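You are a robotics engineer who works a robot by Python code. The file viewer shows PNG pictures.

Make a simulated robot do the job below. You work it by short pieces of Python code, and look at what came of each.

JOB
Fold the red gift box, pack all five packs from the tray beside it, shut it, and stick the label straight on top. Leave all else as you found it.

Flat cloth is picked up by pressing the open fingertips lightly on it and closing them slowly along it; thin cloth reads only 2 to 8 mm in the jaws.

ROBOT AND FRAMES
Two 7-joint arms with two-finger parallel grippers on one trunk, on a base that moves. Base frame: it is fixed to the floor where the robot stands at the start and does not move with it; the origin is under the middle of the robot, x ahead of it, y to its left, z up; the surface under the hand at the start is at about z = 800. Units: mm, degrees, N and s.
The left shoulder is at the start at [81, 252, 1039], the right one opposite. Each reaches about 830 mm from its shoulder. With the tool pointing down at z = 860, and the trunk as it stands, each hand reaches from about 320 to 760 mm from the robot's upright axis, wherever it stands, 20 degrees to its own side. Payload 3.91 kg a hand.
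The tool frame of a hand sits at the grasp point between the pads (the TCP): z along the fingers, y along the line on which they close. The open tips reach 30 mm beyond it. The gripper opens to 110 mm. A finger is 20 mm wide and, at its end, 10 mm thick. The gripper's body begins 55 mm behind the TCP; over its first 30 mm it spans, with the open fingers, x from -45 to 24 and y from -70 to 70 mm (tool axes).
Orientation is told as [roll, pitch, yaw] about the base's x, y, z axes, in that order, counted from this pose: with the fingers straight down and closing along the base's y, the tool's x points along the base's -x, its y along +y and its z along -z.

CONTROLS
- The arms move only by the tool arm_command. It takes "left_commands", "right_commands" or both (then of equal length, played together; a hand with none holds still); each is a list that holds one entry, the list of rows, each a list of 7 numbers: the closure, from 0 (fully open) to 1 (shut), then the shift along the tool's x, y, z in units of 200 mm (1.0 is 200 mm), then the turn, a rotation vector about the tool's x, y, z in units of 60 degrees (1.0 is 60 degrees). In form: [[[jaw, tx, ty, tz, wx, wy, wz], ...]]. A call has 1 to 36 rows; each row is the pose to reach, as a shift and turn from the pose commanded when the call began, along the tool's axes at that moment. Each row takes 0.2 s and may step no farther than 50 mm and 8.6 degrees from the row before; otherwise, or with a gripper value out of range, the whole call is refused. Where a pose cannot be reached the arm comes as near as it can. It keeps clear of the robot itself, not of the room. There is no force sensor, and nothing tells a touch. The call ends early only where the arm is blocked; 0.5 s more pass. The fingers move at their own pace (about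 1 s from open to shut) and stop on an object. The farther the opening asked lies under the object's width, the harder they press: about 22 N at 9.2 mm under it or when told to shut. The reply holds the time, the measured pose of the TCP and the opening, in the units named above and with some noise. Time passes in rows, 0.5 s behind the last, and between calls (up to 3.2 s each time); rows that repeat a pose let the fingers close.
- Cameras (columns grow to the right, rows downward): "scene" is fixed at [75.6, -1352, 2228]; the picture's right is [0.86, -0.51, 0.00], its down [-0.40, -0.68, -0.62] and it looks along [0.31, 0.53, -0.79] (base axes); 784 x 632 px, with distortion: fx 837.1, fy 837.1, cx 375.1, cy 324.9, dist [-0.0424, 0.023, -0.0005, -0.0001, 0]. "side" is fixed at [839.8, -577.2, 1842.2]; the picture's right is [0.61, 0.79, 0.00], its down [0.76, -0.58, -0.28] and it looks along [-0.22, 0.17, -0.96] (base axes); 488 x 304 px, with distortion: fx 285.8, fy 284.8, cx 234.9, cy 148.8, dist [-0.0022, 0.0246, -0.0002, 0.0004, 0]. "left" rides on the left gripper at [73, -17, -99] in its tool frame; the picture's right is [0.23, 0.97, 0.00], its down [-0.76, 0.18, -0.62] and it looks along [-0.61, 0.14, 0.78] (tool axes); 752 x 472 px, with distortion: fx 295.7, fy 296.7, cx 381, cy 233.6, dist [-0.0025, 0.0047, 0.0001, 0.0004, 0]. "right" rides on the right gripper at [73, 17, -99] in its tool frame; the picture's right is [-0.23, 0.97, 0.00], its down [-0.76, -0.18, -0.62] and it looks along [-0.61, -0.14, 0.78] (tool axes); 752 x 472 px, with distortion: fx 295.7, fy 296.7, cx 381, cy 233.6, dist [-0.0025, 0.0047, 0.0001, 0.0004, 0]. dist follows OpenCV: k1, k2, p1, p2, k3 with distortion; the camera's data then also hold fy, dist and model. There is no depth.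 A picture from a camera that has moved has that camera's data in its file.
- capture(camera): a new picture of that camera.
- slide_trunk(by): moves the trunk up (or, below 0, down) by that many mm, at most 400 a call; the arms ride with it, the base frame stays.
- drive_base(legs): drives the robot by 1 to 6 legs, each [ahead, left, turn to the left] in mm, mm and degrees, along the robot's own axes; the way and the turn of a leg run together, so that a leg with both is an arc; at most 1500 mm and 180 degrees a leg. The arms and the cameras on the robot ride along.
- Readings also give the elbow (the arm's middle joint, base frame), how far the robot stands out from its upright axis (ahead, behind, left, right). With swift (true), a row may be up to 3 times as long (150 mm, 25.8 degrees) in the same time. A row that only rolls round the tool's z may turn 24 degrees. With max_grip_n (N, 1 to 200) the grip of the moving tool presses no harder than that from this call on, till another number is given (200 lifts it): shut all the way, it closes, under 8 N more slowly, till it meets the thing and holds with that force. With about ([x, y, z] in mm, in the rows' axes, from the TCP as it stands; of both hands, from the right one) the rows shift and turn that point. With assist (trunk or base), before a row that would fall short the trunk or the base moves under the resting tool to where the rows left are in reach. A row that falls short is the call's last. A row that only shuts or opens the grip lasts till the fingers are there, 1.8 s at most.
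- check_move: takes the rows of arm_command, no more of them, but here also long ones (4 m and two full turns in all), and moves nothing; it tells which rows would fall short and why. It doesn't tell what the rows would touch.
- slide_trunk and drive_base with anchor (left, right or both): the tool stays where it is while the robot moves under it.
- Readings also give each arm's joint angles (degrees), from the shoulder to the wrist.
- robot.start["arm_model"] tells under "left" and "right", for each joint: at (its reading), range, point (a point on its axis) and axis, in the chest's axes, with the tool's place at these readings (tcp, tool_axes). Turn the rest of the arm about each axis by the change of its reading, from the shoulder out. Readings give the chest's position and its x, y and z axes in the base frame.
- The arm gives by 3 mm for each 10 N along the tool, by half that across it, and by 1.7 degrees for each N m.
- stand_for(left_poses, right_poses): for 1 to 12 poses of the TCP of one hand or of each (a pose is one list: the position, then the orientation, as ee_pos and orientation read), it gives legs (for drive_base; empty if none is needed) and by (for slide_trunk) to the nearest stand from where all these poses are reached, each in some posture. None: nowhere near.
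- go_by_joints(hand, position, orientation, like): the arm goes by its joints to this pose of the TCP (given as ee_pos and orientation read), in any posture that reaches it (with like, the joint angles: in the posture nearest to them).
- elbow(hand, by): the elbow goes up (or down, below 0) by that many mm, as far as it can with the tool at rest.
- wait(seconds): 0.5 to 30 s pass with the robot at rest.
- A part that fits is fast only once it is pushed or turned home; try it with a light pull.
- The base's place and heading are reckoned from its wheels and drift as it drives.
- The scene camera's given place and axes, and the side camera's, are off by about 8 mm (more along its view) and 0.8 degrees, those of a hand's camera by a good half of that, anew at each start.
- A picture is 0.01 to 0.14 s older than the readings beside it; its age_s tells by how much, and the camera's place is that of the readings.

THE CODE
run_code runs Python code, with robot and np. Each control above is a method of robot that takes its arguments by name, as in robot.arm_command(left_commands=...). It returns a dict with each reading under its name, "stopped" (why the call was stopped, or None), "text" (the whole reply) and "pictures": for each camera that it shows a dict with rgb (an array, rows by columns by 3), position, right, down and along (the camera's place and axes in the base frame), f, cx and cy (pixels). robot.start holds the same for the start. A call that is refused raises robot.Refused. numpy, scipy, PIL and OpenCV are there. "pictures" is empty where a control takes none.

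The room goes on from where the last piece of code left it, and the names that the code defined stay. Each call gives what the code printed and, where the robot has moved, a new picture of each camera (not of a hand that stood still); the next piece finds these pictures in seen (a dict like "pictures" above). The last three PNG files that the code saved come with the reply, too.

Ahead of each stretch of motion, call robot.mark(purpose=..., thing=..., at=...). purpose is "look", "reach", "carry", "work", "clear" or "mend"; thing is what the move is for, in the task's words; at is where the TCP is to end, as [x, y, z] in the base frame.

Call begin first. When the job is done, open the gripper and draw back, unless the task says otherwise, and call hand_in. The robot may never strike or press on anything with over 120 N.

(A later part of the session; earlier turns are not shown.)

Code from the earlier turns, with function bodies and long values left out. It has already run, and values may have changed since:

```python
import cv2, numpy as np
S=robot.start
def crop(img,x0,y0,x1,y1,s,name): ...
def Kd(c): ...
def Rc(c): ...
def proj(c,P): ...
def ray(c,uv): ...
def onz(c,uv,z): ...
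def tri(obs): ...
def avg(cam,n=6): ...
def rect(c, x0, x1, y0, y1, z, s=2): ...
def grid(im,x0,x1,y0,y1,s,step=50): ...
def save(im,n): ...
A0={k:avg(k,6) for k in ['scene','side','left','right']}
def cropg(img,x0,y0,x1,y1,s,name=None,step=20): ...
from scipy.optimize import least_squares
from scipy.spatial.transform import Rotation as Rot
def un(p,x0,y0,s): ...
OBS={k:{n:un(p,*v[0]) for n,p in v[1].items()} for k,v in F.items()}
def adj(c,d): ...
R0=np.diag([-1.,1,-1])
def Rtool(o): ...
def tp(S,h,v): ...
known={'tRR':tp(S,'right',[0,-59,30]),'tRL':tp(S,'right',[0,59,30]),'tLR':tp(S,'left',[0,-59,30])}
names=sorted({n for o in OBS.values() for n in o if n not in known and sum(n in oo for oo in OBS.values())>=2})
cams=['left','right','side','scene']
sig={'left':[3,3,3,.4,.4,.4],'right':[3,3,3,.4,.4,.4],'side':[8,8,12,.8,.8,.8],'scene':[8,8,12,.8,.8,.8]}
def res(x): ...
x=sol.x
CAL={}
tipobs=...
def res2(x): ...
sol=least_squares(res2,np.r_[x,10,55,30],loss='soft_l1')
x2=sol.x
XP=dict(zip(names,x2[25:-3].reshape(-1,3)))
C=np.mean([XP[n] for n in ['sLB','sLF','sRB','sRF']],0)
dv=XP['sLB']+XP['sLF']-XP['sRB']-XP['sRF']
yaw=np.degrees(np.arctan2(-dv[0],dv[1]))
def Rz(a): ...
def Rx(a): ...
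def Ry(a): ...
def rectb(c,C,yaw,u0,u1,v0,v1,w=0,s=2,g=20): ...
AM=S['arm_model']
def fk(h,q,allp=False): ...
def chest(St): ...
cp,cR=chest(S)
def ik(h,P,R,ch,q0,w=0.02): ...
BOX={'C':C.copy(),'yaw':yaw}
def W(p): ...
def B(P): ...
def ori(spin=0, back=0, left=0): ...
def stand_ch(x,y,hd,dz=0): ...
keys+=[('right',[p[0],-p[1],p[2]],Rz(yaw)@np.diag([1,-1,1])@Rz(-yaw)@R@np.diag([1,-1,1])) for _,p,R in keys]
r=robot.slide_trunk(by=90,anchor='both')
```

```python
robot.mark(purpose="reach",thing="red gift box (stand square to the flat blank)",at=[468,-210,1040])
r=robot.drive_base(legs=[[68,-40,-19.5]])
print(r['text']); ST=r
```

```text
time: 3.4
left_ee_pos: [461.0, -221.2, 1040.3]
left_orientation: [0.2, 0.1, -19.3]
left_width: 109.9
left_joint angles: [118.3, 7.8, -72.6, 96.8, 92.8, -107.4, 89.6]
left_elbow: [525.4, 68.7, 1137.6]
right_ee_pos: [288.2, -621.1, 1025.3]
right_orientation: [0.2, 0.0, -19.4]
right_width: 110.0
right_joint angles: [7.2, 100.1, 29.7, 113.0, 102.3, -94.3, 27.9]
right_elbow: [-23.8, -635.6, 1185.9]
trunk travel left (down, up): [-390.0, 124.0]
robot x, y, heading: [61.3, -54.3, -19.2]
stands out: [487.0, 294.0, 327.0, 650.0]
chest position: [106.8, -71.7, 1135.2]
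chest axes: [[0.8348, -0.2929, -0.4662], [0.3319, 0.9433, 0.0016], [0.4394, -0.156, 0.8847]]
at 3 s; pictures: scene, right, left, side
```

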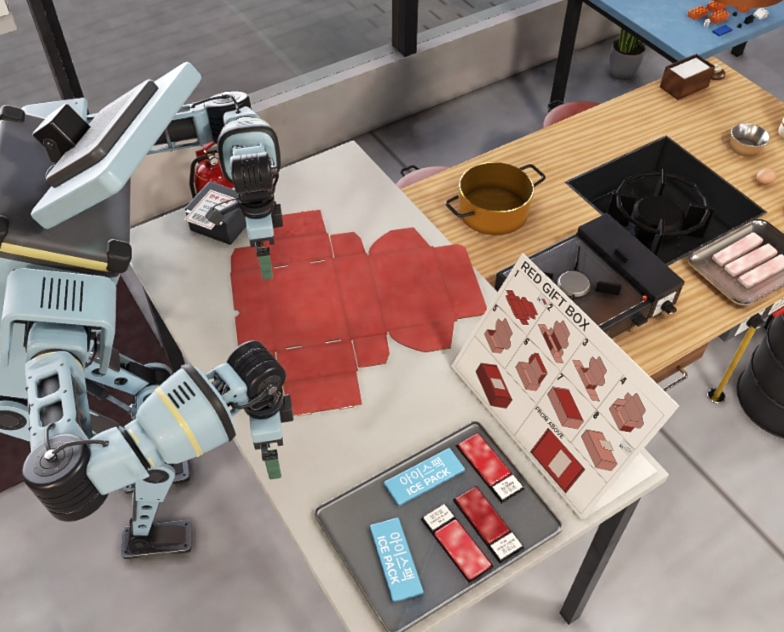

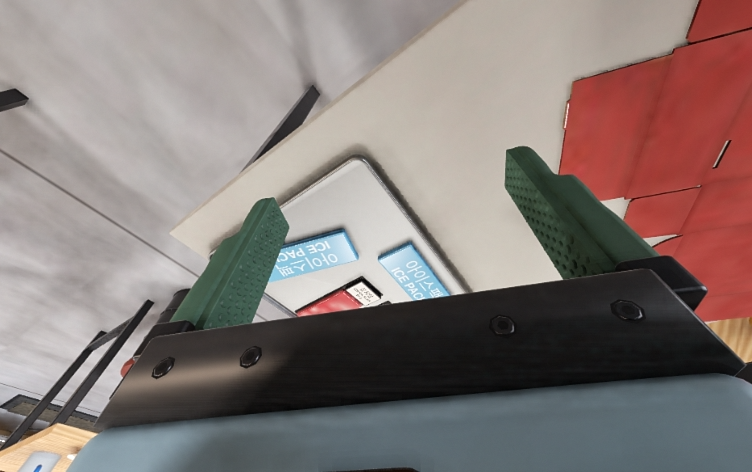

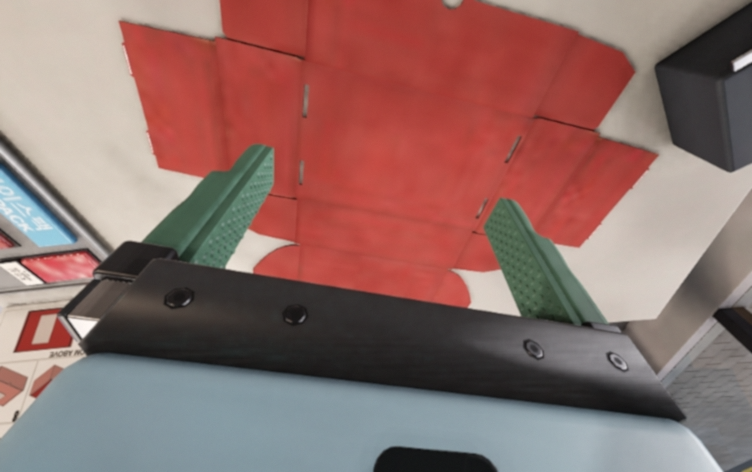

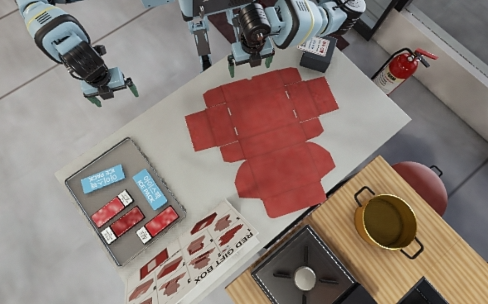

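```python
def hinge(p,ax,a):
    R=Rot.from_rotvec(np.array(ax,float)*np.radians(a)).as_matrix();T=np.eye(4);T[:3,:3]=R;T[:3,3]=np.array(p)-R@np.array(p);return T
ANG=dict(F=0,Bk=0,lid=0,tuck=0,eLF=0,eRF=0,eLB=0,eRB=0,fL=0,fR=0,oL=0,sL=0,iL=0,oR=0,sR=0,iR=0)
HZ=-1.0
def frames(a):
    T={'base':np.eye(4)}
    T['F']=hinge([-81.5,0,HZ],[0,1,0],a['F']);T['Bk']=hinge([81.5,0,HZ],[0,-1,0],a['Bk'])
    T['lid']=T['Bk']@hinge([161,0,HZ],[0,-1,0],a['lid']);T['tuck']=T['lid']@hinge([320,0,HZ],[0,-1,0],a['tuck'])
    for s,n in [(1,'L'),(-1,'R')]:
        T['e'+n+'F']=T['F']@hinge([0,125*s,HZ],[s,0,0],a['e'+n+'F']);T['e'+n+'B']=T['Bk']@hinge([0,125*s,HZ],[s,0,0],a['e'+n+'B'])
        T['f'+n]=T['lid']@hinge([0,117*s,HZ],[s,0,0],a['f'+n])
        T['o'+n]=hinge([0,128.5*s,HZ],[s,0,0],a['o'+n]);T['s'+n]=T['o'+n]@hinge([0,208.5*s,HZ],[s,0,0],a['s'+n]);T['i'+n]=T['s'+n]@hinge([0,215.5*s,HZ],[s,0,0],a['i'+n])
    return T
POLY={'base':[(-81.5,-128.5),(81.5,-128.5),(81.5,128.5),(-81.5,128.5)],'F':[(-81.5,-125),(-162,-125),(-162,-11),(-154,-7),(-151,0),(-154,7),(-162,11),(-162,125),(-81.5,125)],'Bk':[(81.5,-125),(161,-125),(161,125),(81.5,125)],'lid':[(161,-117),(320,-117),(320,117),(161,117)],'tuck':[(320,-112),(378,-112),(389,-107),(394,-96),(394,96),(389,107),(378,112),(320,112)]}
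for s,n in [(1,'L'),(-1,'R')]:
    e=[(84,125),(84,196),(89,201.5),(144,201.5),(156,177),(159,125)]
    POLY['e'+n+'B']=[(u,s*v) for u,v in e];POLY['e'+n+'F']=[(-u,s*v) for u,v in e]
    POLY['f'+n]=[(u,s*v) for u,v in [(164,117),(168,134),(178,151),(200,170),(232,188),(288,188),(314,117)]]
    POLY['o'+n]=[(u,s*v) for u,v in [(-82,128.5),(-82,208.5),(82,208.5),(82,128.5)]]
    POLY['s'+n]=[(u,s*v) for u,v in [(-78,208.5),(-78,215.5),(78,215.5),(78,208.5)]]
    POLY['i'+n]=[(u,s*v) for u,v in [(-78,215.5),(-75,294),(-58,294),(-56,297),(-30,297),(-28,294),(28,294),(30,297),(56,297),(58,294),(75,294),(78,215.5)]]
def pp(n,uv,a=None,w=0):
    T=frames(a or ANG)[n];uv=np.atleast_2d(uv);return (np.c_[uv,np.full(len(uv),w),np.ones(len(uv))]@T.T)[:,:3]
def Wm(P): return BOX['C']+np.asarray(P)@Rz(BOX['yaw']).T
def shot(k,n=1):
    c=avg(k,n); return adj(c,CAL[k])
def overlay(c,box=None,s=2,name=None,a=None,extra=(),draw=True):
    H_,W_=c['rgb'].shape[:2];x0,y0,x1,y1=box or (0,0,W_,H_)
    im=cropg(c['rgb'],x0,y0,x1,y1,s,step=20 if s>=3 else 50)
    def dl(P,col):
        for i in range(len(P)-1):
            L=np.linspace(P[i],P[i+1],12)
            L=L[((L-c['position'])@Rc(c)[2])>15]
            if len(L)<2: continue
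            q=(proj(c,L)-[x0,y0]+.5)*s-.5
            q=q[(np.abs(q)<5000).all(1)]
            if len(q)>1: cv2.polylines(im,[np.round(q*8).astype(np.int32)],False,col,1,cv2.LINE_AA,3)
    if draw:
        for n,pl in POLY.items(): dl(Wm(pp(n,pl+pl[:1],a)),(0,255,255))
        for su in (1,-1):
            for sv in (1,-1): dl(Wm([[26*su,121.5*sv,0],[60*su,121.5*sv,0]]),(0,255,0))
    for P in extra: dl(np.array(P),(255,255,0))
    if name: save(im,name)
    return im
A1={k:shot(k,4) for k in cams}
overlay(A1['left'],(100,0,700,320),3,'a.png');overlay(A1['right'],(500,0,752,300),4,'b.png');overlay(A1['scene'],(200,180,510,430),4,'c.png')
```

```text
at 3 s; pictures: a.png, b.png, c.png
```

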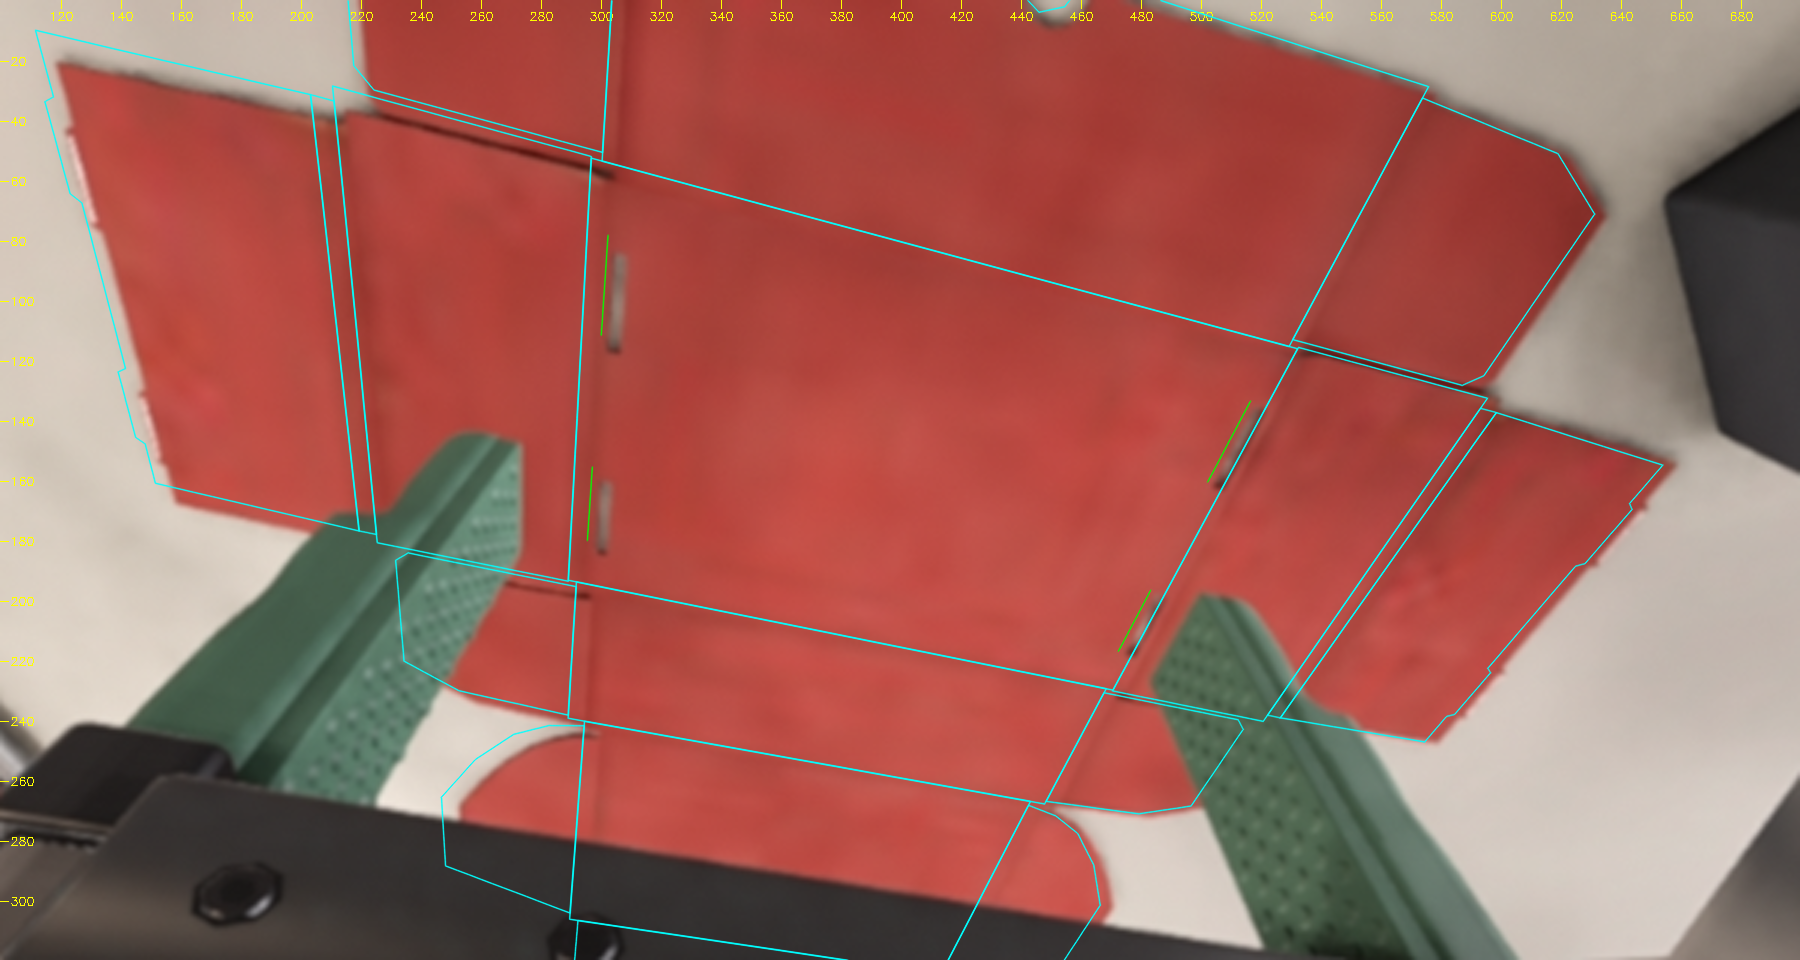

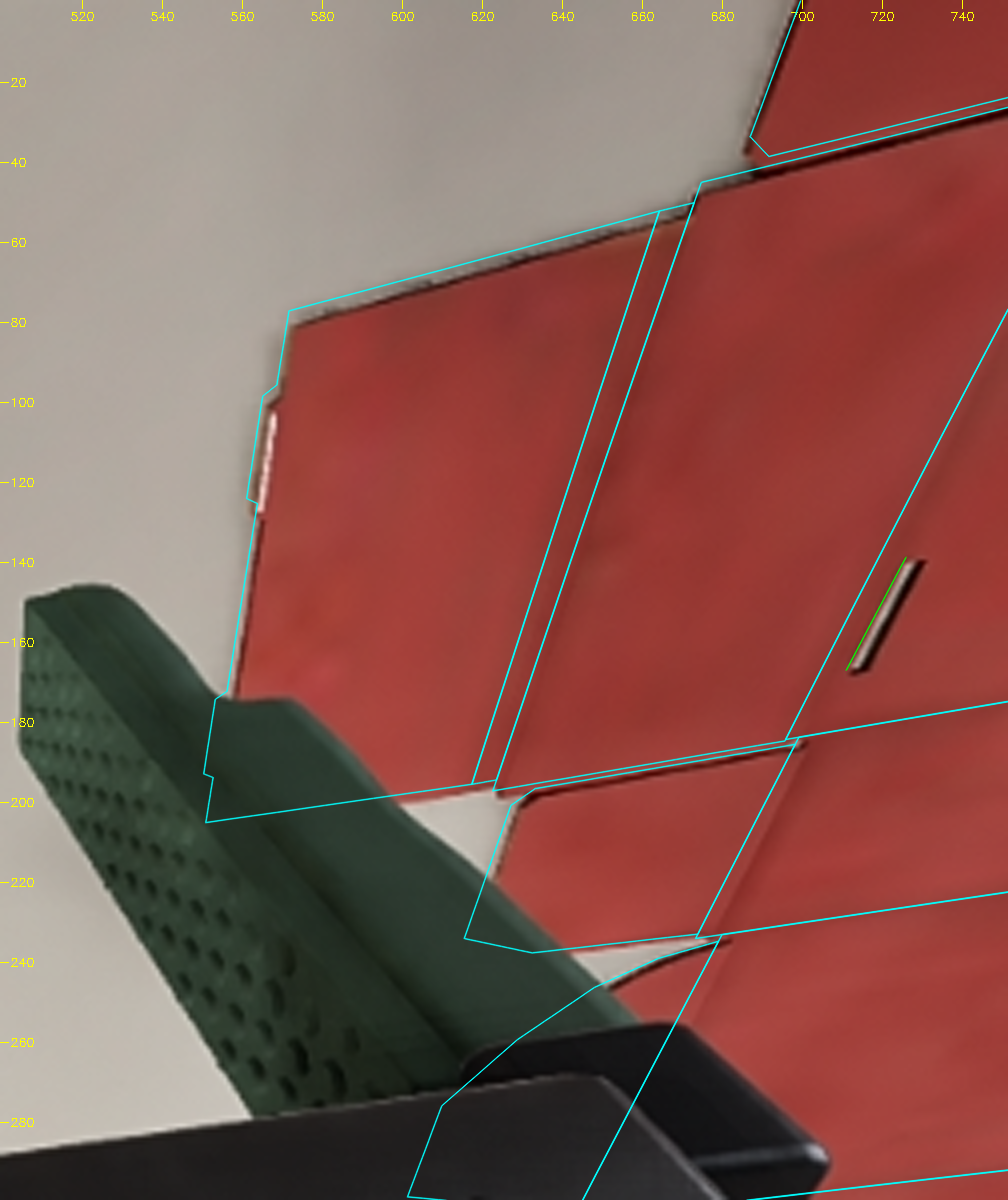

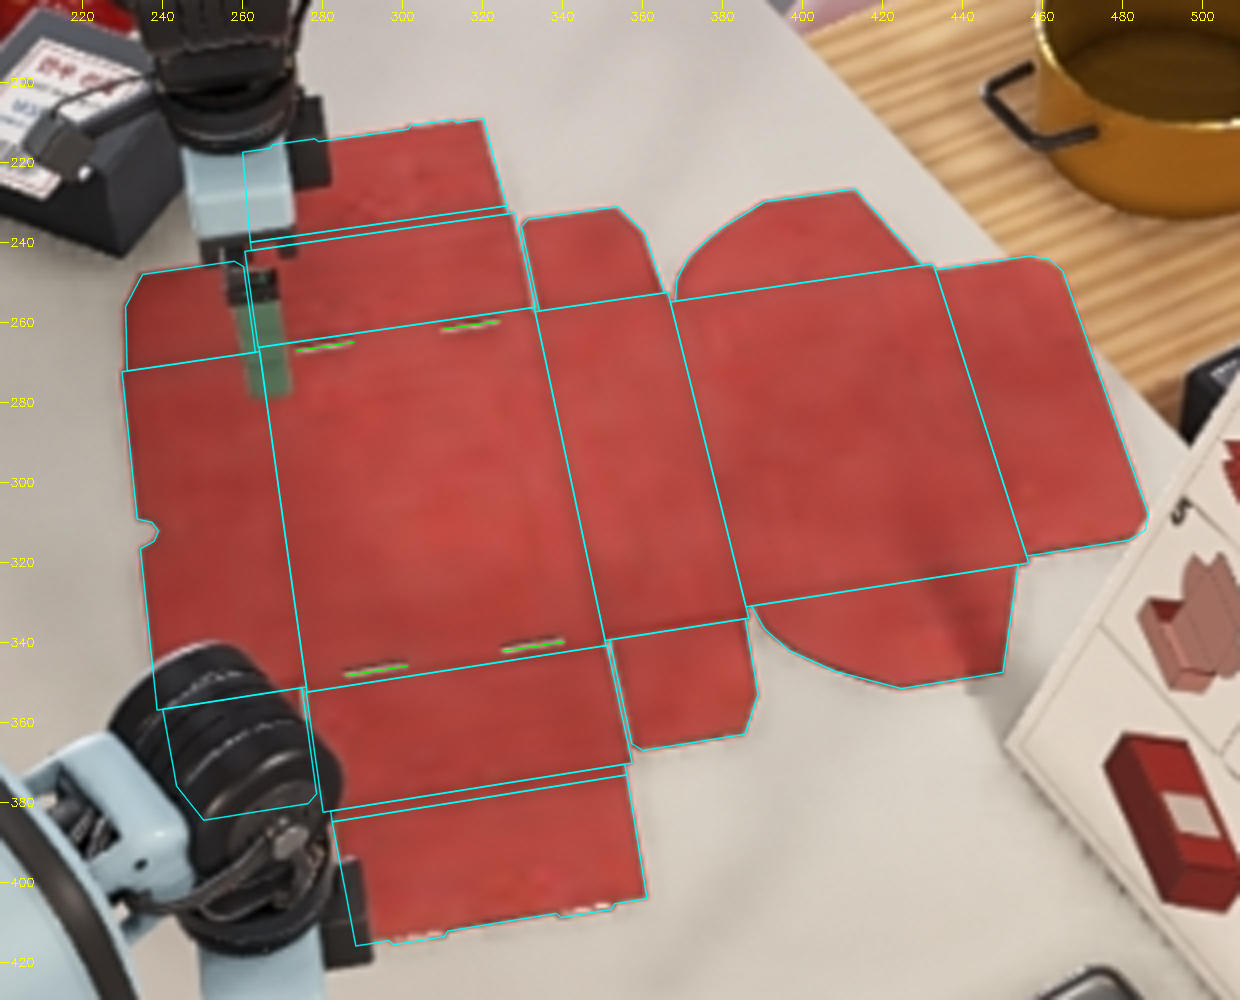

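```python
rs=[robot.capture(camera='left') for i in range(8)]
print(rs[0].keys())
print(np.array([r['pictures']['left']['position'] for r in rs]).std(0),np.array([r['pictures']['left']['along'] for r in rs]).std(0)*57.3)
def avg(cam,n=6):
    cs=[robot.capture(camera=cam)['pictures'][cam] for i in range(n)]
    c=dict(cs[-1]); c['rgb']=np.mean([x['rgb'].astype(float) for x in cs],0).round().astype(np.uint8)
    for k in ['position','right','down','along']: c[k]=np.mean([x[k] for x in cs],0)
    return c
from scipy.ndimage import map_coordinates
def redness(c):
    im=c['rgb'].astype(float); return im[...,1]/(im[...,0]+1)
def outline_samples():
    out=[]
    def seg(n,a,b,k):
        a=np.array(a,float);b=np.array(b,float);d=(b-a)/np.linalg.norm(b-a)
        for t in np.linspace(0,1,k): out.append((n,a+(b-a)*t,d))
    for s,n in [(1,'L'),(-1,'R')]:
        seg('F',(-162,20*s),(-162,118*s),6)
        seg('e'+n+'F',(-95,201.5*s),(-138,201.5*s),4);seg('e'+n+'B',(95,201.5*s),(138,201.5*s),4)
        seg('e'+n+'F',(-158.6,132*s),(-156.4,170*s),3);seg('e'+n+'B',(157.5,150*s),(156.4,170*s),2)
        seg('i'+n,(-20,294*s),(20,294*s),4);seg('i'+n,(-77.7,222*s),(-75.3,287*s),5);seg('i'+n,(77.7,222*s),(75.3,287*s),5)
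        seg('f'+n,(238,188*s),(282,188*s),4);seg('tuck',(330,112*s),(370,112*s),3)
    seg('tuck',(394,-85),(394,60),6)
    return out
OS=outline_samples()
def find_edges(c,Wf,samples,rad=6,a=None):
    g=redness(c);im=c['rgb'].astype(float);res=[]
    for n,p,d in samples:
        P=Wf(pp(n,[p,p+d],a));
        if ((P[0]-c['position'])@Rc(c)[2])<20: continue
        q=proj(c,P);t=q[1]-q[0];t/=np.linalg.norm(t);nn=np.array([-t[1],t[0]])
        if not(8<q[0][0]<g.shape[1]-8 and 8<q[0][1]<g.shape[0]-8): continue
        ss=np.arange(-rad-3,rad+3.01,.25)
        pts=q[0]+ss[:,None,None]*nn+np.array([-1,0,1])[None,:,None]*t
        prof=[map_coordinates(im[...,k],[pts[...,1],pts[...,0]],order=1).mean(1) for k in range(3)]
        rg=prof[0]-prof[1]
        if rg[0]<rg[-1]: rg=rg[::-1];ss=ss[::-1];prof=[x[::-1] for x in prof]
        if rg[:6].mean()<60 or abs(rg[-6:].mean())>25 or prof[1][-6:].mean()<120: continue
        th=(rg[:6].mean()+rg[-6:].mean())/2;i=np.argmax(rg<th)
        if i<1: continue
        s0=ss[i-1]+(ss[i]-ss[i-1])*(rg[i-1]-th)/(rg[i-1]-rg[i])
        res.append((n,p,q[0]+s0*nn,nn))
    return res
R1={k:avg(k,8) for k in cams}
def mkW(Cc,yw): return lambda P: Cc+np.asarray(P)@Rz(yw).T
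C0=C.copy();yaw0=yaw
views=[('left',A0['left'],0),('right',A0['right'],0),('side',A0['side'],0),('scene',R1['scene'],0),('left',R1['left'],1),('right',R1['right'],1)]
x=np.r_[np.concatenate([CAL[k] for k in cams]),C0,yaw0,C0[0]+5,C0[1]+4,yaw0+.7,1,0,9.7,56,29.3]
def unp(x): return {k:x[6*i:6*i+6] for i,k in enumerate(cams)},[(x[24:27],x[27]),(np.r_[x[28:30],x[26]],x[30])]
for it in range(3):
    cal,ps=unp(x)
    E=[find_edges(adj(c,cal[k]),mkW(*ps[j]),OS,5 if it==0 else 3) for k,c,j in views]
    def rr(x):
        cal,ps=unp(x);r=[]
        for k in cams: r+=list(cal[k]/sig[k])
        for (k,c,j),e in zip(views,E):
            if not e: continue
            cc=adj(c,cal[k]);P=np.array([[*p,0] for _,p,_,_ in e])*x[31]
            q=proj(cc,mkW(*ps[j])(P));r+=list(((q-np.array([a[2] for a in e]))*np.array([a[3] for a in e])).sum(1)/.6)
        hw,yy,zz=x[-3:]
        for h in ['left','right']:
            c=adj(A0[h],cal[h])
            for (sx,sy),uv in tipobs[h]: r+=list((proj(c,tp(S,h,[sx*hw,sy*yy,zz]))-uv)/1.0)
        for k in ['side','scene']:
            for n in known:
                if n in OBS[k]: r+=list((proj(adj(A0[k],cal[k]),known[n])-OBS[k][n])/1.2)
        r+=[(hw-10)/1,(yy-55)/1,(zz-30)/1.5,(x[26]-803)/4,(x[31]-1)/.02,x[32]]
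        return np.array(r)
    sol=least_squares(rr,x,loss='soft_l1',x_scale='jac');x=sol.x
    print([len(e) for e in E],sol.cost,x[24:])
cal,ps=unp(x);print(cal)
```

```text
dict_keys(['stopped', 'text', 'taken', 'pictures'])
[0. 0. 0.] [0. 0. 0.]
[38, 30, 73, 61, 42, 14] 54.443636514056834 [ 540.6  -211.31  803.91  -19.74  545.44 -207.45  -19.1     1.      0.
    9.64   56.08   28.85]
[39, 30, 74, 61, 42, 15] 54.94274551849966 [ 540.59 -211.27  803.96  -19.74  545.44 -207.4   -19.1     1.      0.
    9.64   56.09   28.85]
[39, 30, 74, 61, 42, 15] 54.99918088539344 [ 540.59 -211.27  803.96  -19.74  545.44 -207.4   -19.1     1.     -0.
    9.64   56.09   28.85]
{'left': array([-2.79,  2.34, -0.86,  0.11,  0.49,  0.07]), 'right': array([-2.78, -0.05,  0.  , -0.15,  0.08, -0.06]), 'side': array([-6.85, -7.99,  2.68, -0.03, -0.5 ,  0.11]), 'scene': array([ -0.98,  -2.02, -16.55,  -0.83,   0.6 ,  -0.47])}
at 3 s; pictures: none, as the robot has not moved
```

```python
CAL.update(cal)
BOX['C']=ps[1][0].copy();BOX['yaw']=ps[1][1]
ODO={'R':Rz(ps[1][1]-ps[0][1])};ODO['t']=ps[1][0]-ODO['R']@ps[0][0]
def shot(k,n=1):
    c=adj(avg(k,n),CAL[k])
    if k in('scene','side'):
        c['position']=ODO['R']@c['position']+ODO['t']
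        for a in ['right','down','along']: c[a]=ODO['R']@c[a]
    return c
c=adj(A0['right'],CAL['right']);Rt=Rtool(S['right_orientation']);P=np.array(S['right_ee_pos'])
for p in [(919,450),(960,439),(990,445),(1020,478),(1060,522),(1115,524),(1200,610),(1380,770),(1250,795),(1405,768),(1520,865),(1350,808)]:
    v=ray(c,[un(p,200,0,3)])[0]@Rt;o=(c['position']-P)@Rt
    print(p,o+v*(10-o[0])/v[0],o+v*(7-o[0])/v[0])
from scipy.spatial.transform import Slerp
CMD={};JAW={'left':0.,'right':0.}
def sync(h,r=None):
    r=r or ST; CMD[h]=(np.array(r[h+'_ee_pos'],float),Rtool(r[h+'_orientation']))
sync('left');sync('right')
def jw(w): return float(np.clip(1-w/110,0,1))
def cur(h): return (CMD[h][0].copy(),CMD[h][1].copy(),JAW[h])
def rang(A,B_): return np.degrees(np.linalg.norm(Rot.from_matrix(A.T@B_).as_rotvec()))
def lerp(a,b,t):
    return (a[0]+(b[0]-a[0])*t,a[1]@Rot.from_rotvec(Rot.from_matrix(a[1].T@b[1]).as_rotvec()*t).as_matrix(),a[2]+(b[2]-a[2])*t)
def path(start,wps,v=40,w=7.5,smooth=True,n=None,rnd=True):
    """rows through waypoints (P,R,jaw); corners rounded, ends eased"""
    pts=[start]+list(wps)
    if rnd:
        for _ in range(2):
            if len(pts)<3: break
            q=[pts[0]]
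            for i in range(1,len(pts)-1):
                la=np.linalg.norm(pts[i][0]-pts[i-1][0])+1e-6;lb=np.linalg.norm(pts[i][0]-pts[i+1][0])+1e-6
                q+=[lerp(pts[i],pts[i-1],min(.25,25/la)),lerp(pts[i],pts[i+1],min(.25,25/lb))]
            pts=q+[pts[-1]]
    d=np.array([max(np.linalg.norm(b[0]-a[0])/v,rang(a[1],b[1])/w,abs(b[2]-a[2])/.25,1e-6) for a,b in zip(pts,pts[1:])])
    s=np.r_[0,np.cumsum(d)];L=s[-1]
    if smooth:
        N=n or int(np.ceil(L+1.0))
        wt=np.ones(N)
        if N>=3: wt[0]=.6;wt[-1]=.4
        ts=np.cumsum(wt)/wt.sum()*L
    else:
        N=n or max(1,int(np.ceil(L)));ts=np.arange(1,N+1)/N*L
    out=[]
    for t in ts:
        i=min(np.searchsorted(s,t,'left')-1,len(d)-1);i=max(i,0)
        out.append(lerp(pts[i],pts[i+1],min(1,(t-s[i])/d[i])))
    return out
def rows(h,seq):
    P0_,R0_=CMD[h]
    return [[float(np.clip(j,0,1))]+list((P-P0_)@R0_/200)+list(np.degrees(Rot.from_matrix(R0_.T@R).as_rotvec())/60) for P,R,j in seq]
def status(r=None):
    r=r or ST
    for h in ['left','right']:
        P=np.array(r[h+'_ee_pos']);R=Rtool(r[h+'_orientation'])
        print(h,'box',B(P).round(1),'err(box axes)',((P-CMD[h][0])@Rz(BOX['yaw'])).round(1),'rot',(np.degrees(Rot.from_matrix(R@CMD[h][1].T).as_rotvec())@Rz(BOX['yaw'])).round(1),'w',r[h+'_width'],'q',np.round(r[h+'_joint angles']).astype(int),'elb',np.round(r[h+'_elbow']).astype(int))
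    print('t',r['time'],'stopped',r['stopped'])
def play(left=None,right=None,**kw):
    global ST
    sq={h:list(s) for h,s in [('left',left),('right',right)] if s}
    N=max(len(s) for s in sq.values())
    for h in sq: sq[h]+=[sq[h][-1]]*(N-len(sq[h]))
    for i in range(0,N,36):
        ST=robot.arm_command(**{h+'_commands':[rows(h,s[i:i+36])] for h,s in sq.items()},**kw)
        for h,s in sq.items():
            e=s[i:i+36][-1];CMD[h]=(e[0].copy(),e[1].copy());JAW[h]=e[2]
        if ST['stopped']:
            print(ST['text']);status();raise RuntimeError('stopped')
    extra=[l for l in ST['text'].split('\n') if not any(l.startswith(k) for k in ['time','left_','right_','trunk travel','robot x','stands out','chest '])]
    if extra: print(extra)
    status();return ST
def chk(left=None,right=None):
    sq={h:list(s) for h,s in [('left',left),('right',right)] if s}
    N=max(len(s) for s in sq.values())
    for h in sq: sq[h]+=[sq[h][-1]]*(N-len(sq[h]))
    idx=np.unique(np.linspace(0,N-1,min(N,36)).round().astype(int))
    r=robot.check_move(**{h+'_commands':[rows(h,[s[i] for i in idx])] for h,s in sq.items()});print(N,'rows:',r['text'])
def pose(p,R,j,pt=(0,0,30)): return (W(p)-R@np.array(pt,float),R,j)
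```

```text
(919, 450) [10.   55.61 26.45] [ 7.   57.57 32.34]
(960, 439) [10.   61.62 27.17] [ 7.   63.86 33.09]
(990, 445) [10.   64.41 23.44] [ 7.   66.78 29.18]
(1020, 478) [10.   64.15 12.62] [ 7.   66.52 17.85]
(1060, 522) [10.   63.86  0.25] [ 7.   66.21  4.9 ]
(1115, 524) [10.   68.86 -2.47] [ 7.   71.44  2.05]
(1200, 610) [ 10.    68.28 -20.99] [  7.    70.84 -17.35]
(1380, 770) [ 10.    68.87 -45.  ] [  7.    71.46 -42.49]
(1250, 795) [ 10.    58.93 -45.58] [  7.    61.05 -43.1 ]
(1405, 768) [ 10.    70.56 -45.17] [  7.    73.22 -42.67]
(1520, 865) [ 10.    70.88 -55.35] [  7.    73.56 -53.34]
(1350, 808) [ 10.    64.56 -48.31] [  7.    66.95 -45.96]
at 3 s; pictures: none, as the robot has not moved
```

```python
def hboxes(h,w):
    g=w/2;cy=-17 if h=='left' else 17
    bx={'body':([-24,-70,-125],[24,70,-55]),'lump':([-45,-22,-125],[-24,22,-62]),'cam':([55,cy-20,-122],[92,cy+20,-85]),'arm':([24,cy-8,-140],[60,cy+8,-110]),'neck':([-40,-40,-150],[40,40,-125]),'wrist':([-50,-50,-240],[50,50,-150])}
    for s,n in[(1,'+'),(-1,'-')]:
        for nm,lo,hi in [('tip',[-10,g,3],[10,g+10,30]),('fin',[-10,g,-45],[10,g+15.5,3]),('car',[-13,g,-57],[13,g+18,-45])]:
            lo=np.array(lo,float)*[1,s,1];hi=np.array(hi,float)*[1,s,1];bx[nm+n]=(np.minimum(lo,hi),np.maximum(lo,hi))
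    return {k:(np.array(a,float),np.array(b,float)) for k,(a,b) in bx.items()}
def sdbox(X,lo,hi):
    q=np.maximum(lo-X,X-hi);return np.linalg.norm(np.maximum(q,0),axis=1)+np.minimum(q.max(1),0)
SAMP={}
for n,pl in POLY.items():
    pl=np.array(pl,float);g=np.mgrid[pl[:,0].min():pl[:,0].max():5,pl[:,1].min():pl[:,1].max():5].reshape(2,-1).T
    g=[p for p in g if cv2.pointPolygonTest(pl.astype(np.float32),(float(p[0]),float(p[1])),False)>=0]
    for a,b in zip(pl,np.roll(pl,1,0)): g+=list(np.linspace(a,b,int(np.linalg.norm(a-b)/3)+2))
    SAMP[n]=np.array(g)
def hpts(h,ps,parts=None):
    out=[]
    for k,(lo,hi) in hboxes(h,110*(1-ps[2])).items():
        if parts and k not in parts: continue
        out.append(np.stack(np.meshgrid(*[np.linspace(lo[i],hi[i],max(2,int((hi[i]-lo[i])/12)+1)) for i in range(3)]),-1).reshape(-1,3))
    return np.concatenate(out)@ps[1].T+ps[0]
def clear(h,ps,a=None,other=None,th=10,skip=()):
    bx=hboxes(h,110*(1-ps[2]));out={}
    ob={n:Wm(pp(n,SAMP[n],a,-1)) for n in POLY if n not in skip}
    if other is not None: ob['HAND']=hpts('right' if h=='left' else 'left',other)
    for n,X in ob.items():
        X=(X-ps[0])@ps[1]
        for k,(lo,hi) in bx.items():
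            d=sdbox(X,lo,hi).min()
            if d<(th if n!='HAND' else 25): out[k+':'+n]=round(float(d),1)
    z=hpts(h,ps)[:,2].min()-BOX['C'][2]
    out['zmin']=round(float(z),1)
    return out
def A(**k): return {**ANG,**k}
def holdR(z,u=40,v=-20,lean=22,w=40): return pose([u,v,z],ori(90,0,-lean),jw(w),(10,0,30))
def fw(th,r,beta,v=50,dz=0):
    t=np.radians(th);return pose([-81.5-r*np.cos(t),v,-2+dz+r*np.sin(t)],ori(0,beta,0),1,(-10,0,30))
for th,r,b in [(0,80,0),(50,78,0),(60,60,30),(90,60,35),(120,60,40)]:
    print(th,clear('left',fw(th,r,b),A(F=th),holdR(0),5),clear('right',holdR(0),A(F=th),None,10))
Ls=path(cur('left'),[pose([-170,50,90],ori(),1,(-10,0,30)),pose([-170,50,5],ori(),1,(-10,0,30))])
Rs=path(cur('right'),[holdR(100,20,-80),holdR(60),holdR(5)])
chk(Ls,Rs);print(len(Ls),len(Rs))
print([clear('left',Ls[min(i,len(Ls)-1)],None,Rs[i],0) for i in range(0,len(Rs),2)])
```

```text
0 {'tip+:F': -0.5, 'tip-:F': -0.5, 'zmin': -2.0} {'tip+:base': 1.5, 'tip-:base': 1.5, 'zmin': 0.0}
50 {'tip+:F': -1.6, 'tip-:F': -1.6, 'zmin': 57.8} {'tip+:base': 1.5, 'tip-:base': 1.5, 'zmin': 0.0}
60 {'tip+:F': 0.5, 'tip-:F': 0.5, 'zmin': 40.0} {'tip+:base': 1.5, 'tip-:base': 1.5, 'zmin': 0.0}
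90 {'tip+:F': 0.9, 'tip-:F': 0.9, 'zmin': 46.5} {'tip+:base': 1.5, 'tip-:base': 1.5, 'zmin': 0.0}
120 {'tip+:F': 0.8, 'tip-:F': 0.8, 'zmin': 37.1} {'tip+:base': 1.5, 'tip-:base': 1.5, 'zmin': 0.0}
17 rows: right hand would fall short: row 13, 14, 15, 16, 17 (row 13: joint 2 at its end (1 is at the shoulder); short by 7.0 mm and 1.0 degrees; another posture of the arm reaches the last pose; with assist the robot looks for a place from which the rows are in reach)
8 17
[{'zmin': 191.8}, {'zmin': 144.1}, {'zmin': 92.1}, {'zmin': 19.9}, {'zmin': 5.0}, {'zmin': 5.0}, {'zmin': 5.0}, {'zmin': 5.0}, {'zmin': 5.0}]
at 3 s; pictures: scene, side
```

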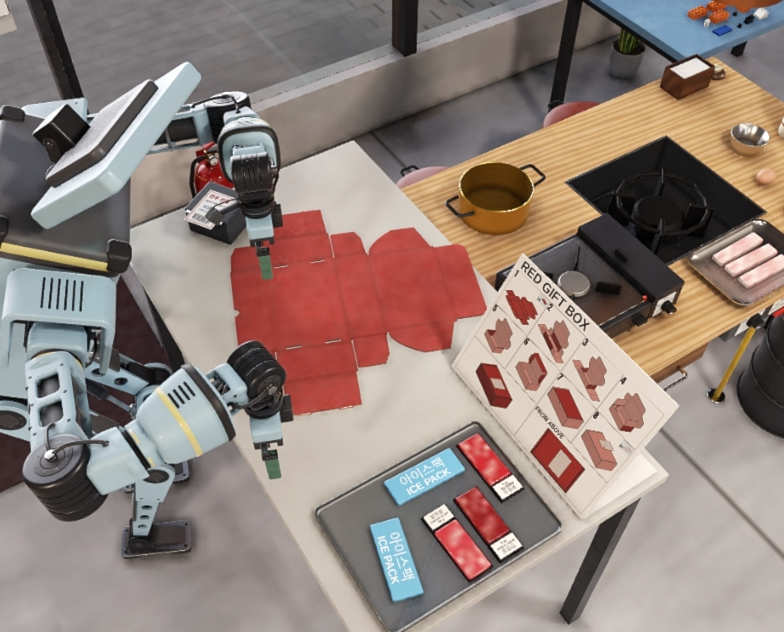

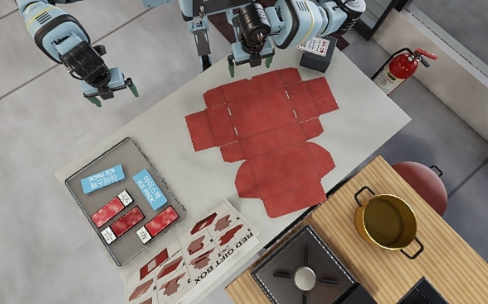

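```python
def eul(R): return list(Rot.from_matrix(R@R0.T).as_euler('xyz',degrees=True))
tg=holdR(90,35,-45)
q,e,mg,el=ik('right',tg[0],tg[1],chest(ST),[105,20,-80,100,75,-80,-20]);print(q,e,mg,el)
robot.mark(purpose="reach",thing="front wall of the red gift box",at=list(Ls[-1][0]))
play(left=Ls)
robot.mark(purpose="reach",thing="bottom of the red gift box (hold it down)",at=list(holdR(0)[0]))
ST=robot.go_by_joints(hand='right',position=list(tg[0]),orientation=eul(tg[1]),like=list(q))
CMD['right']=(tg[0],tg[1]);status()
```

```text
[106.43  23.74 -77.92  88.44  89.44 -77.57 -27.82] 0.005064928792704628 37.43294754901092 [ 298.11 -519.69 1069.12]
["left joints allow a turn about the tool's z of: [280.0, -80.0]"]
left box [-180.4   51.4   35.7] err(box axes) [-0.4  1.4  0.7] rot [-0.1  0.  -0.3] w 0.1 q [104  26 -96 128  72 -88 103] elb [ 532  177 1042]
right box [-110.2 -475.5  222.3] err(box axes) [-2.5 -0.3  1. ] rot [-0.1  0.1  0. ] w 110.0 q [  7 100  30 113 102 -94  28] elb [ -24 -636 1186]
t 5.5 stopped None
left box [-180.4   51.5   36. ] err(box axes) [-0.4  1.5  1. ] rot [-0.1  0.  -0.3] w 0.1 q [104  26 -96 128  73 -88 103] elb [ 530  174 1047]
right box [ 35.1 -47.5 121.4] err(box axes) [ 0.1 -0.6 -0.1] rot [-0.1  0.2  0.1] w 110.0 q [106  24 -78  88  90 -78 -28] elb [ 299 -520 1068]
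t 9.9 stopped None
at 10 s; pictures: scene, right, left, side
```

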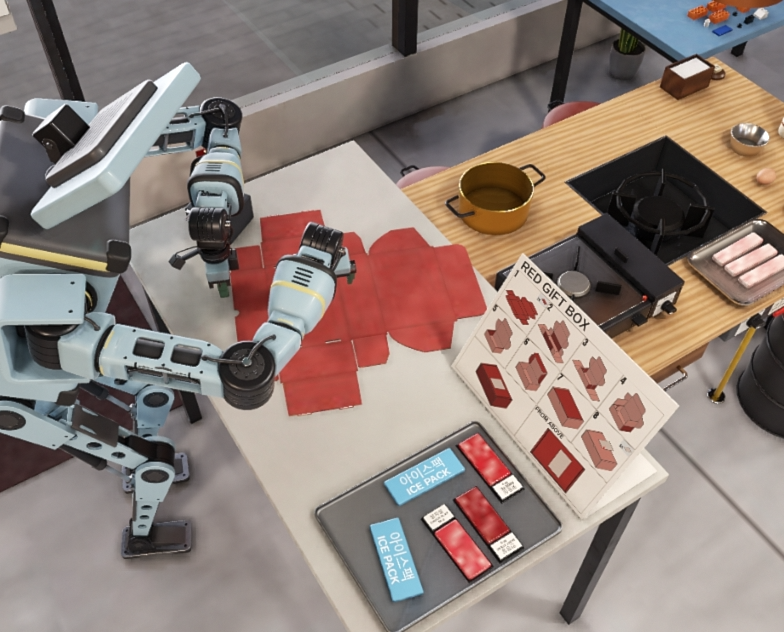

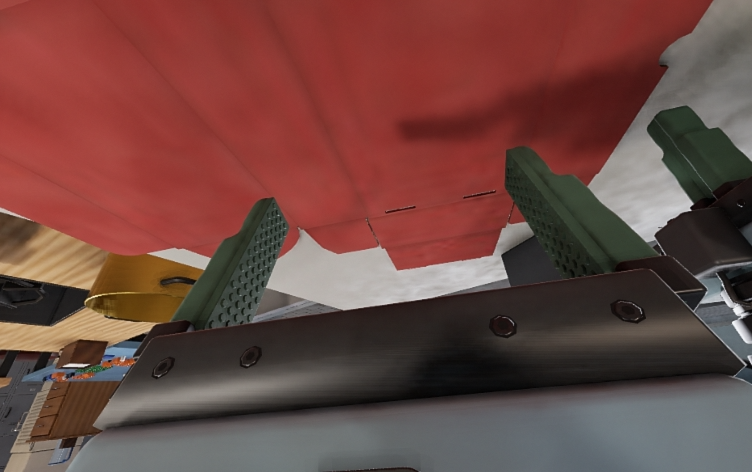

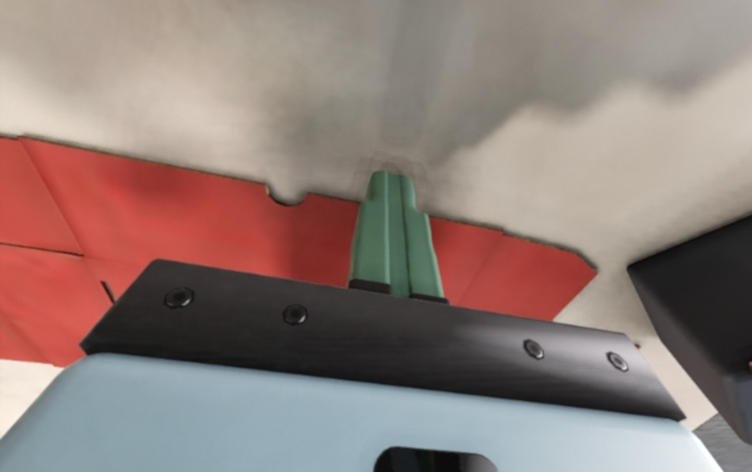

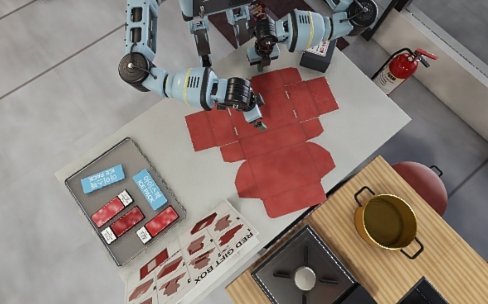

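```python
cl=shot('left',6);cr=shot('right',6)
overlay(cl,(0,100,640,340),3,'a.png');cropg(cl['rgb'],240,150,480,240,7,'b.png');overlay(cr,(200,0,752,300),3,'c.png')
```

```text
at 10 s; pictures: a.png, b.png, c.png
```

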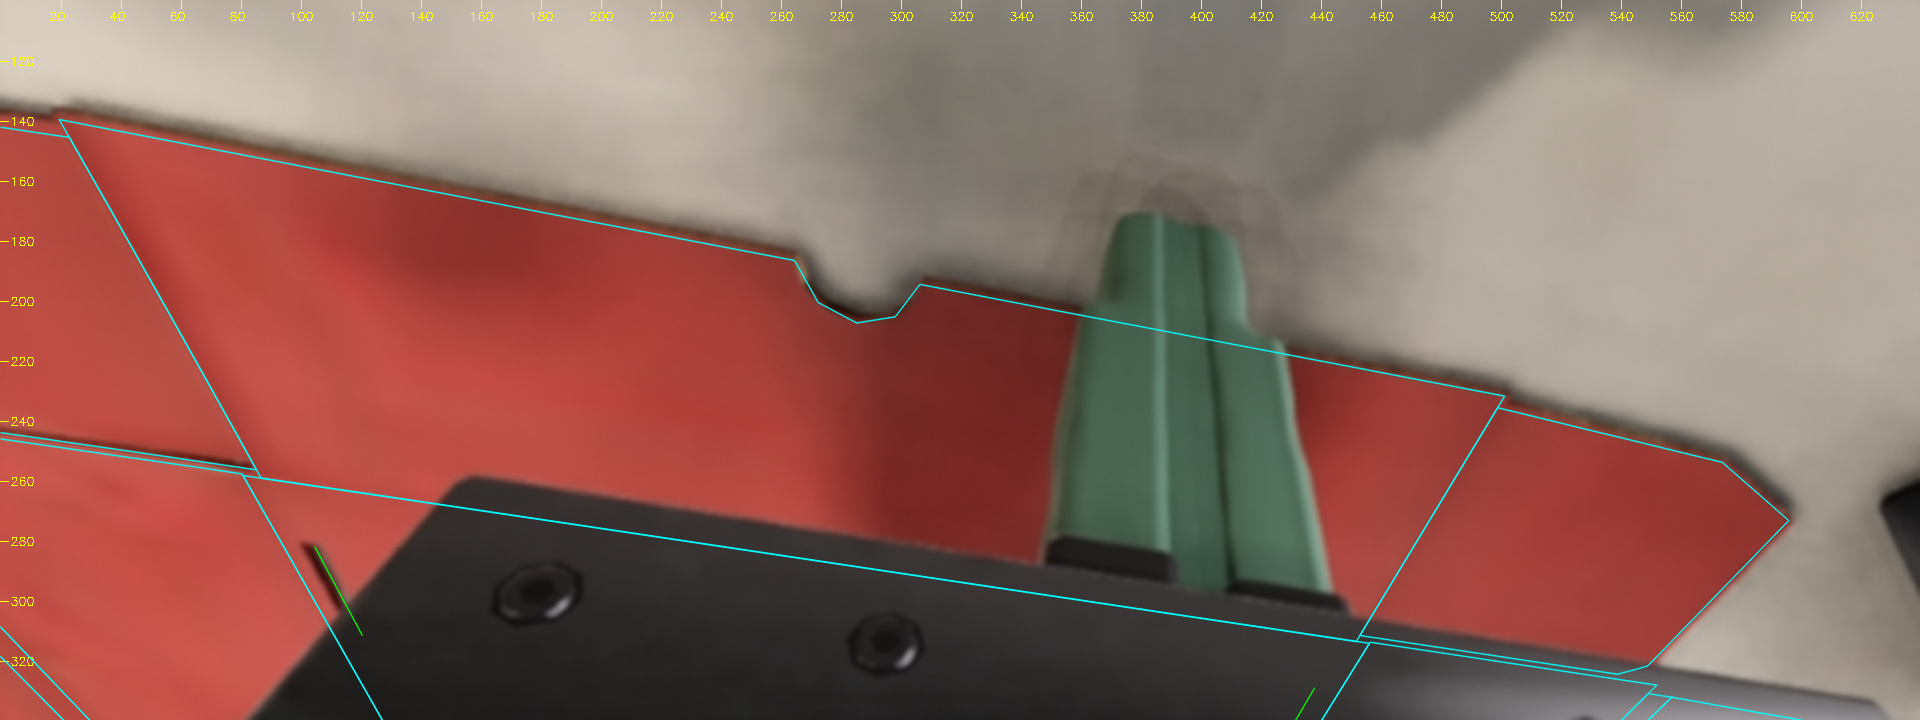

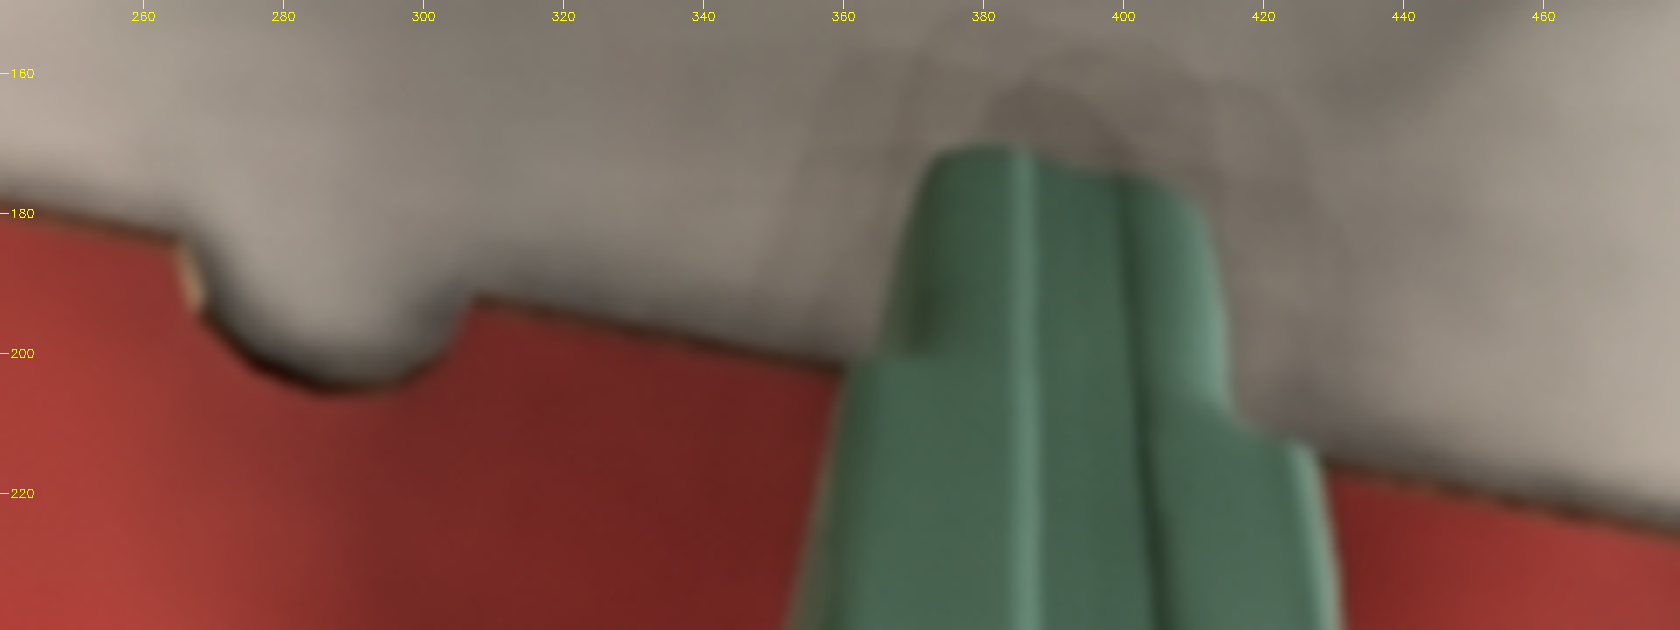

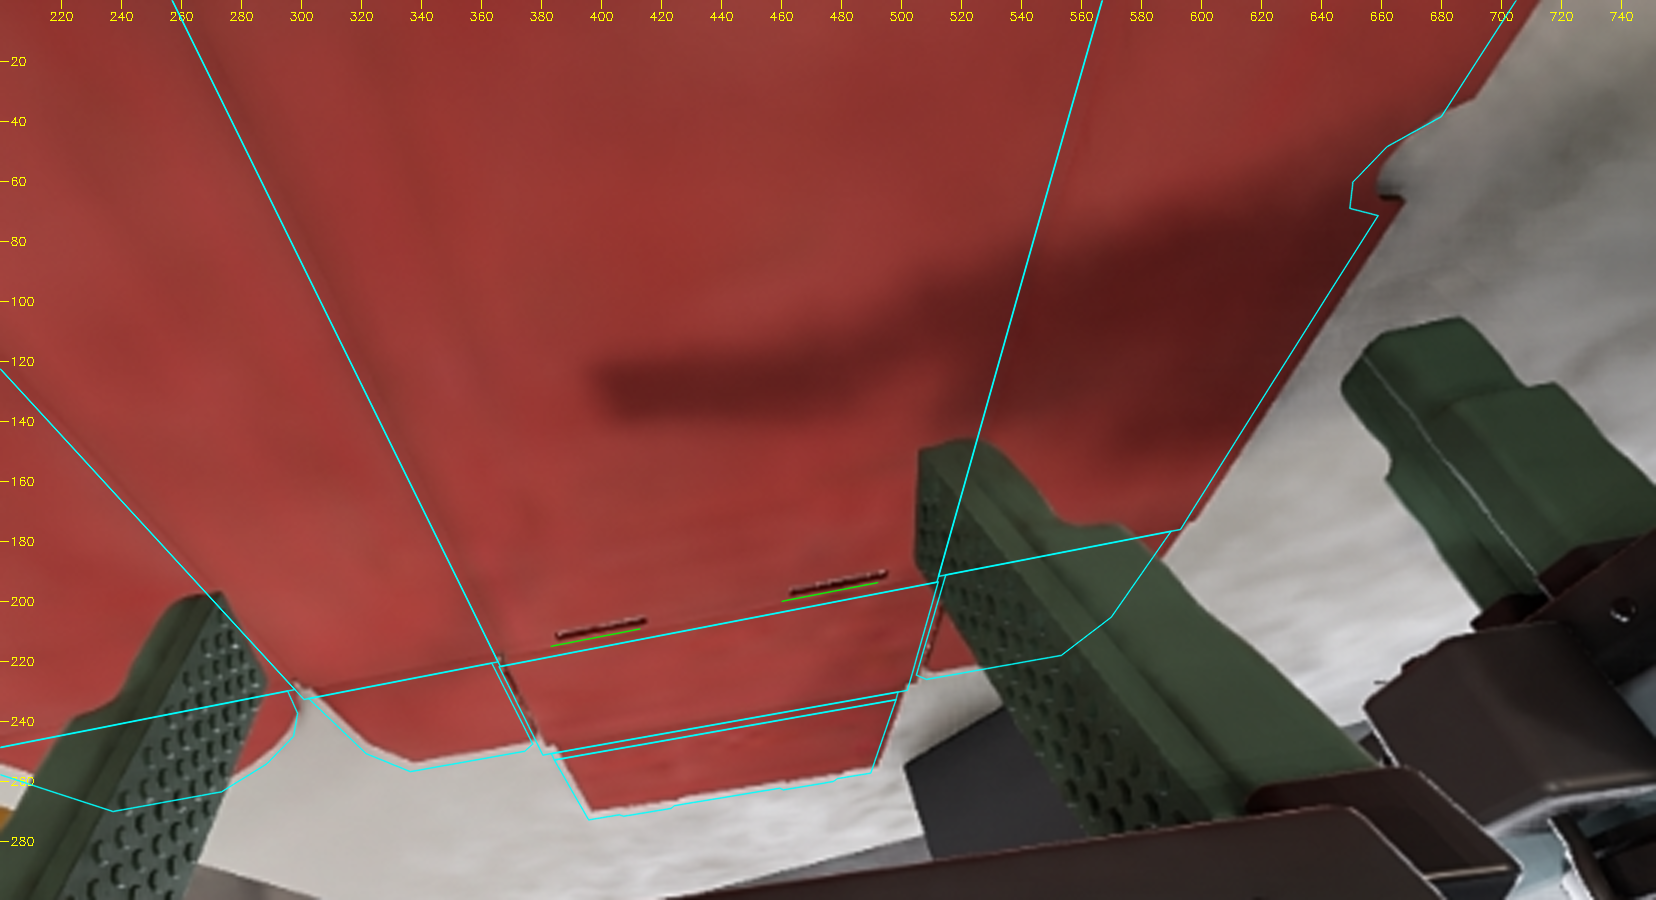

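```python
R2={k:avg(k,6) for k in ['left','right']}
JAW['right']=0.
robot.mark(purpose="reach",thing="bottom and front wall edge of the red gift box",at=list(holdR(0)[0]))
Rs=path(cur('right'),[holdR(40),holdR(6)])+[holdR(1),holdR(-2.5)]
e=lambda z:pose([-168,50,z],ori(),1,(-10,0,30))
Ls=[cur('left')]*(len(Rs)-2)+[e(0),e(-4.5)]
play(Ls,Rs);
```

```text
["left joints allow a turn about the tool's z of: [280.0, -80.0]", "right joints allow a turn about the tool's z of: [200.0, -140.0]"]
left box [-179.    52.5   26.9] err(box axes) [-1.   2.5  1.4] rot [-0.1  0.  -0.3] w 0.1 q [103  26 -97 128  71 -88 102] elb [ 527  178 1045]
right box [ 39.8 -21.9  31. ] err(box axes) [-0.2  0.1  2. ] rot [-0.1  0.2  0.1] w 40.4 q [ 99  19 -82  81  84 -70 -32] elb [ 304 -494 1024]
t 11.7 stopped None
at 12 s; pictures: scene, right, left, side
```

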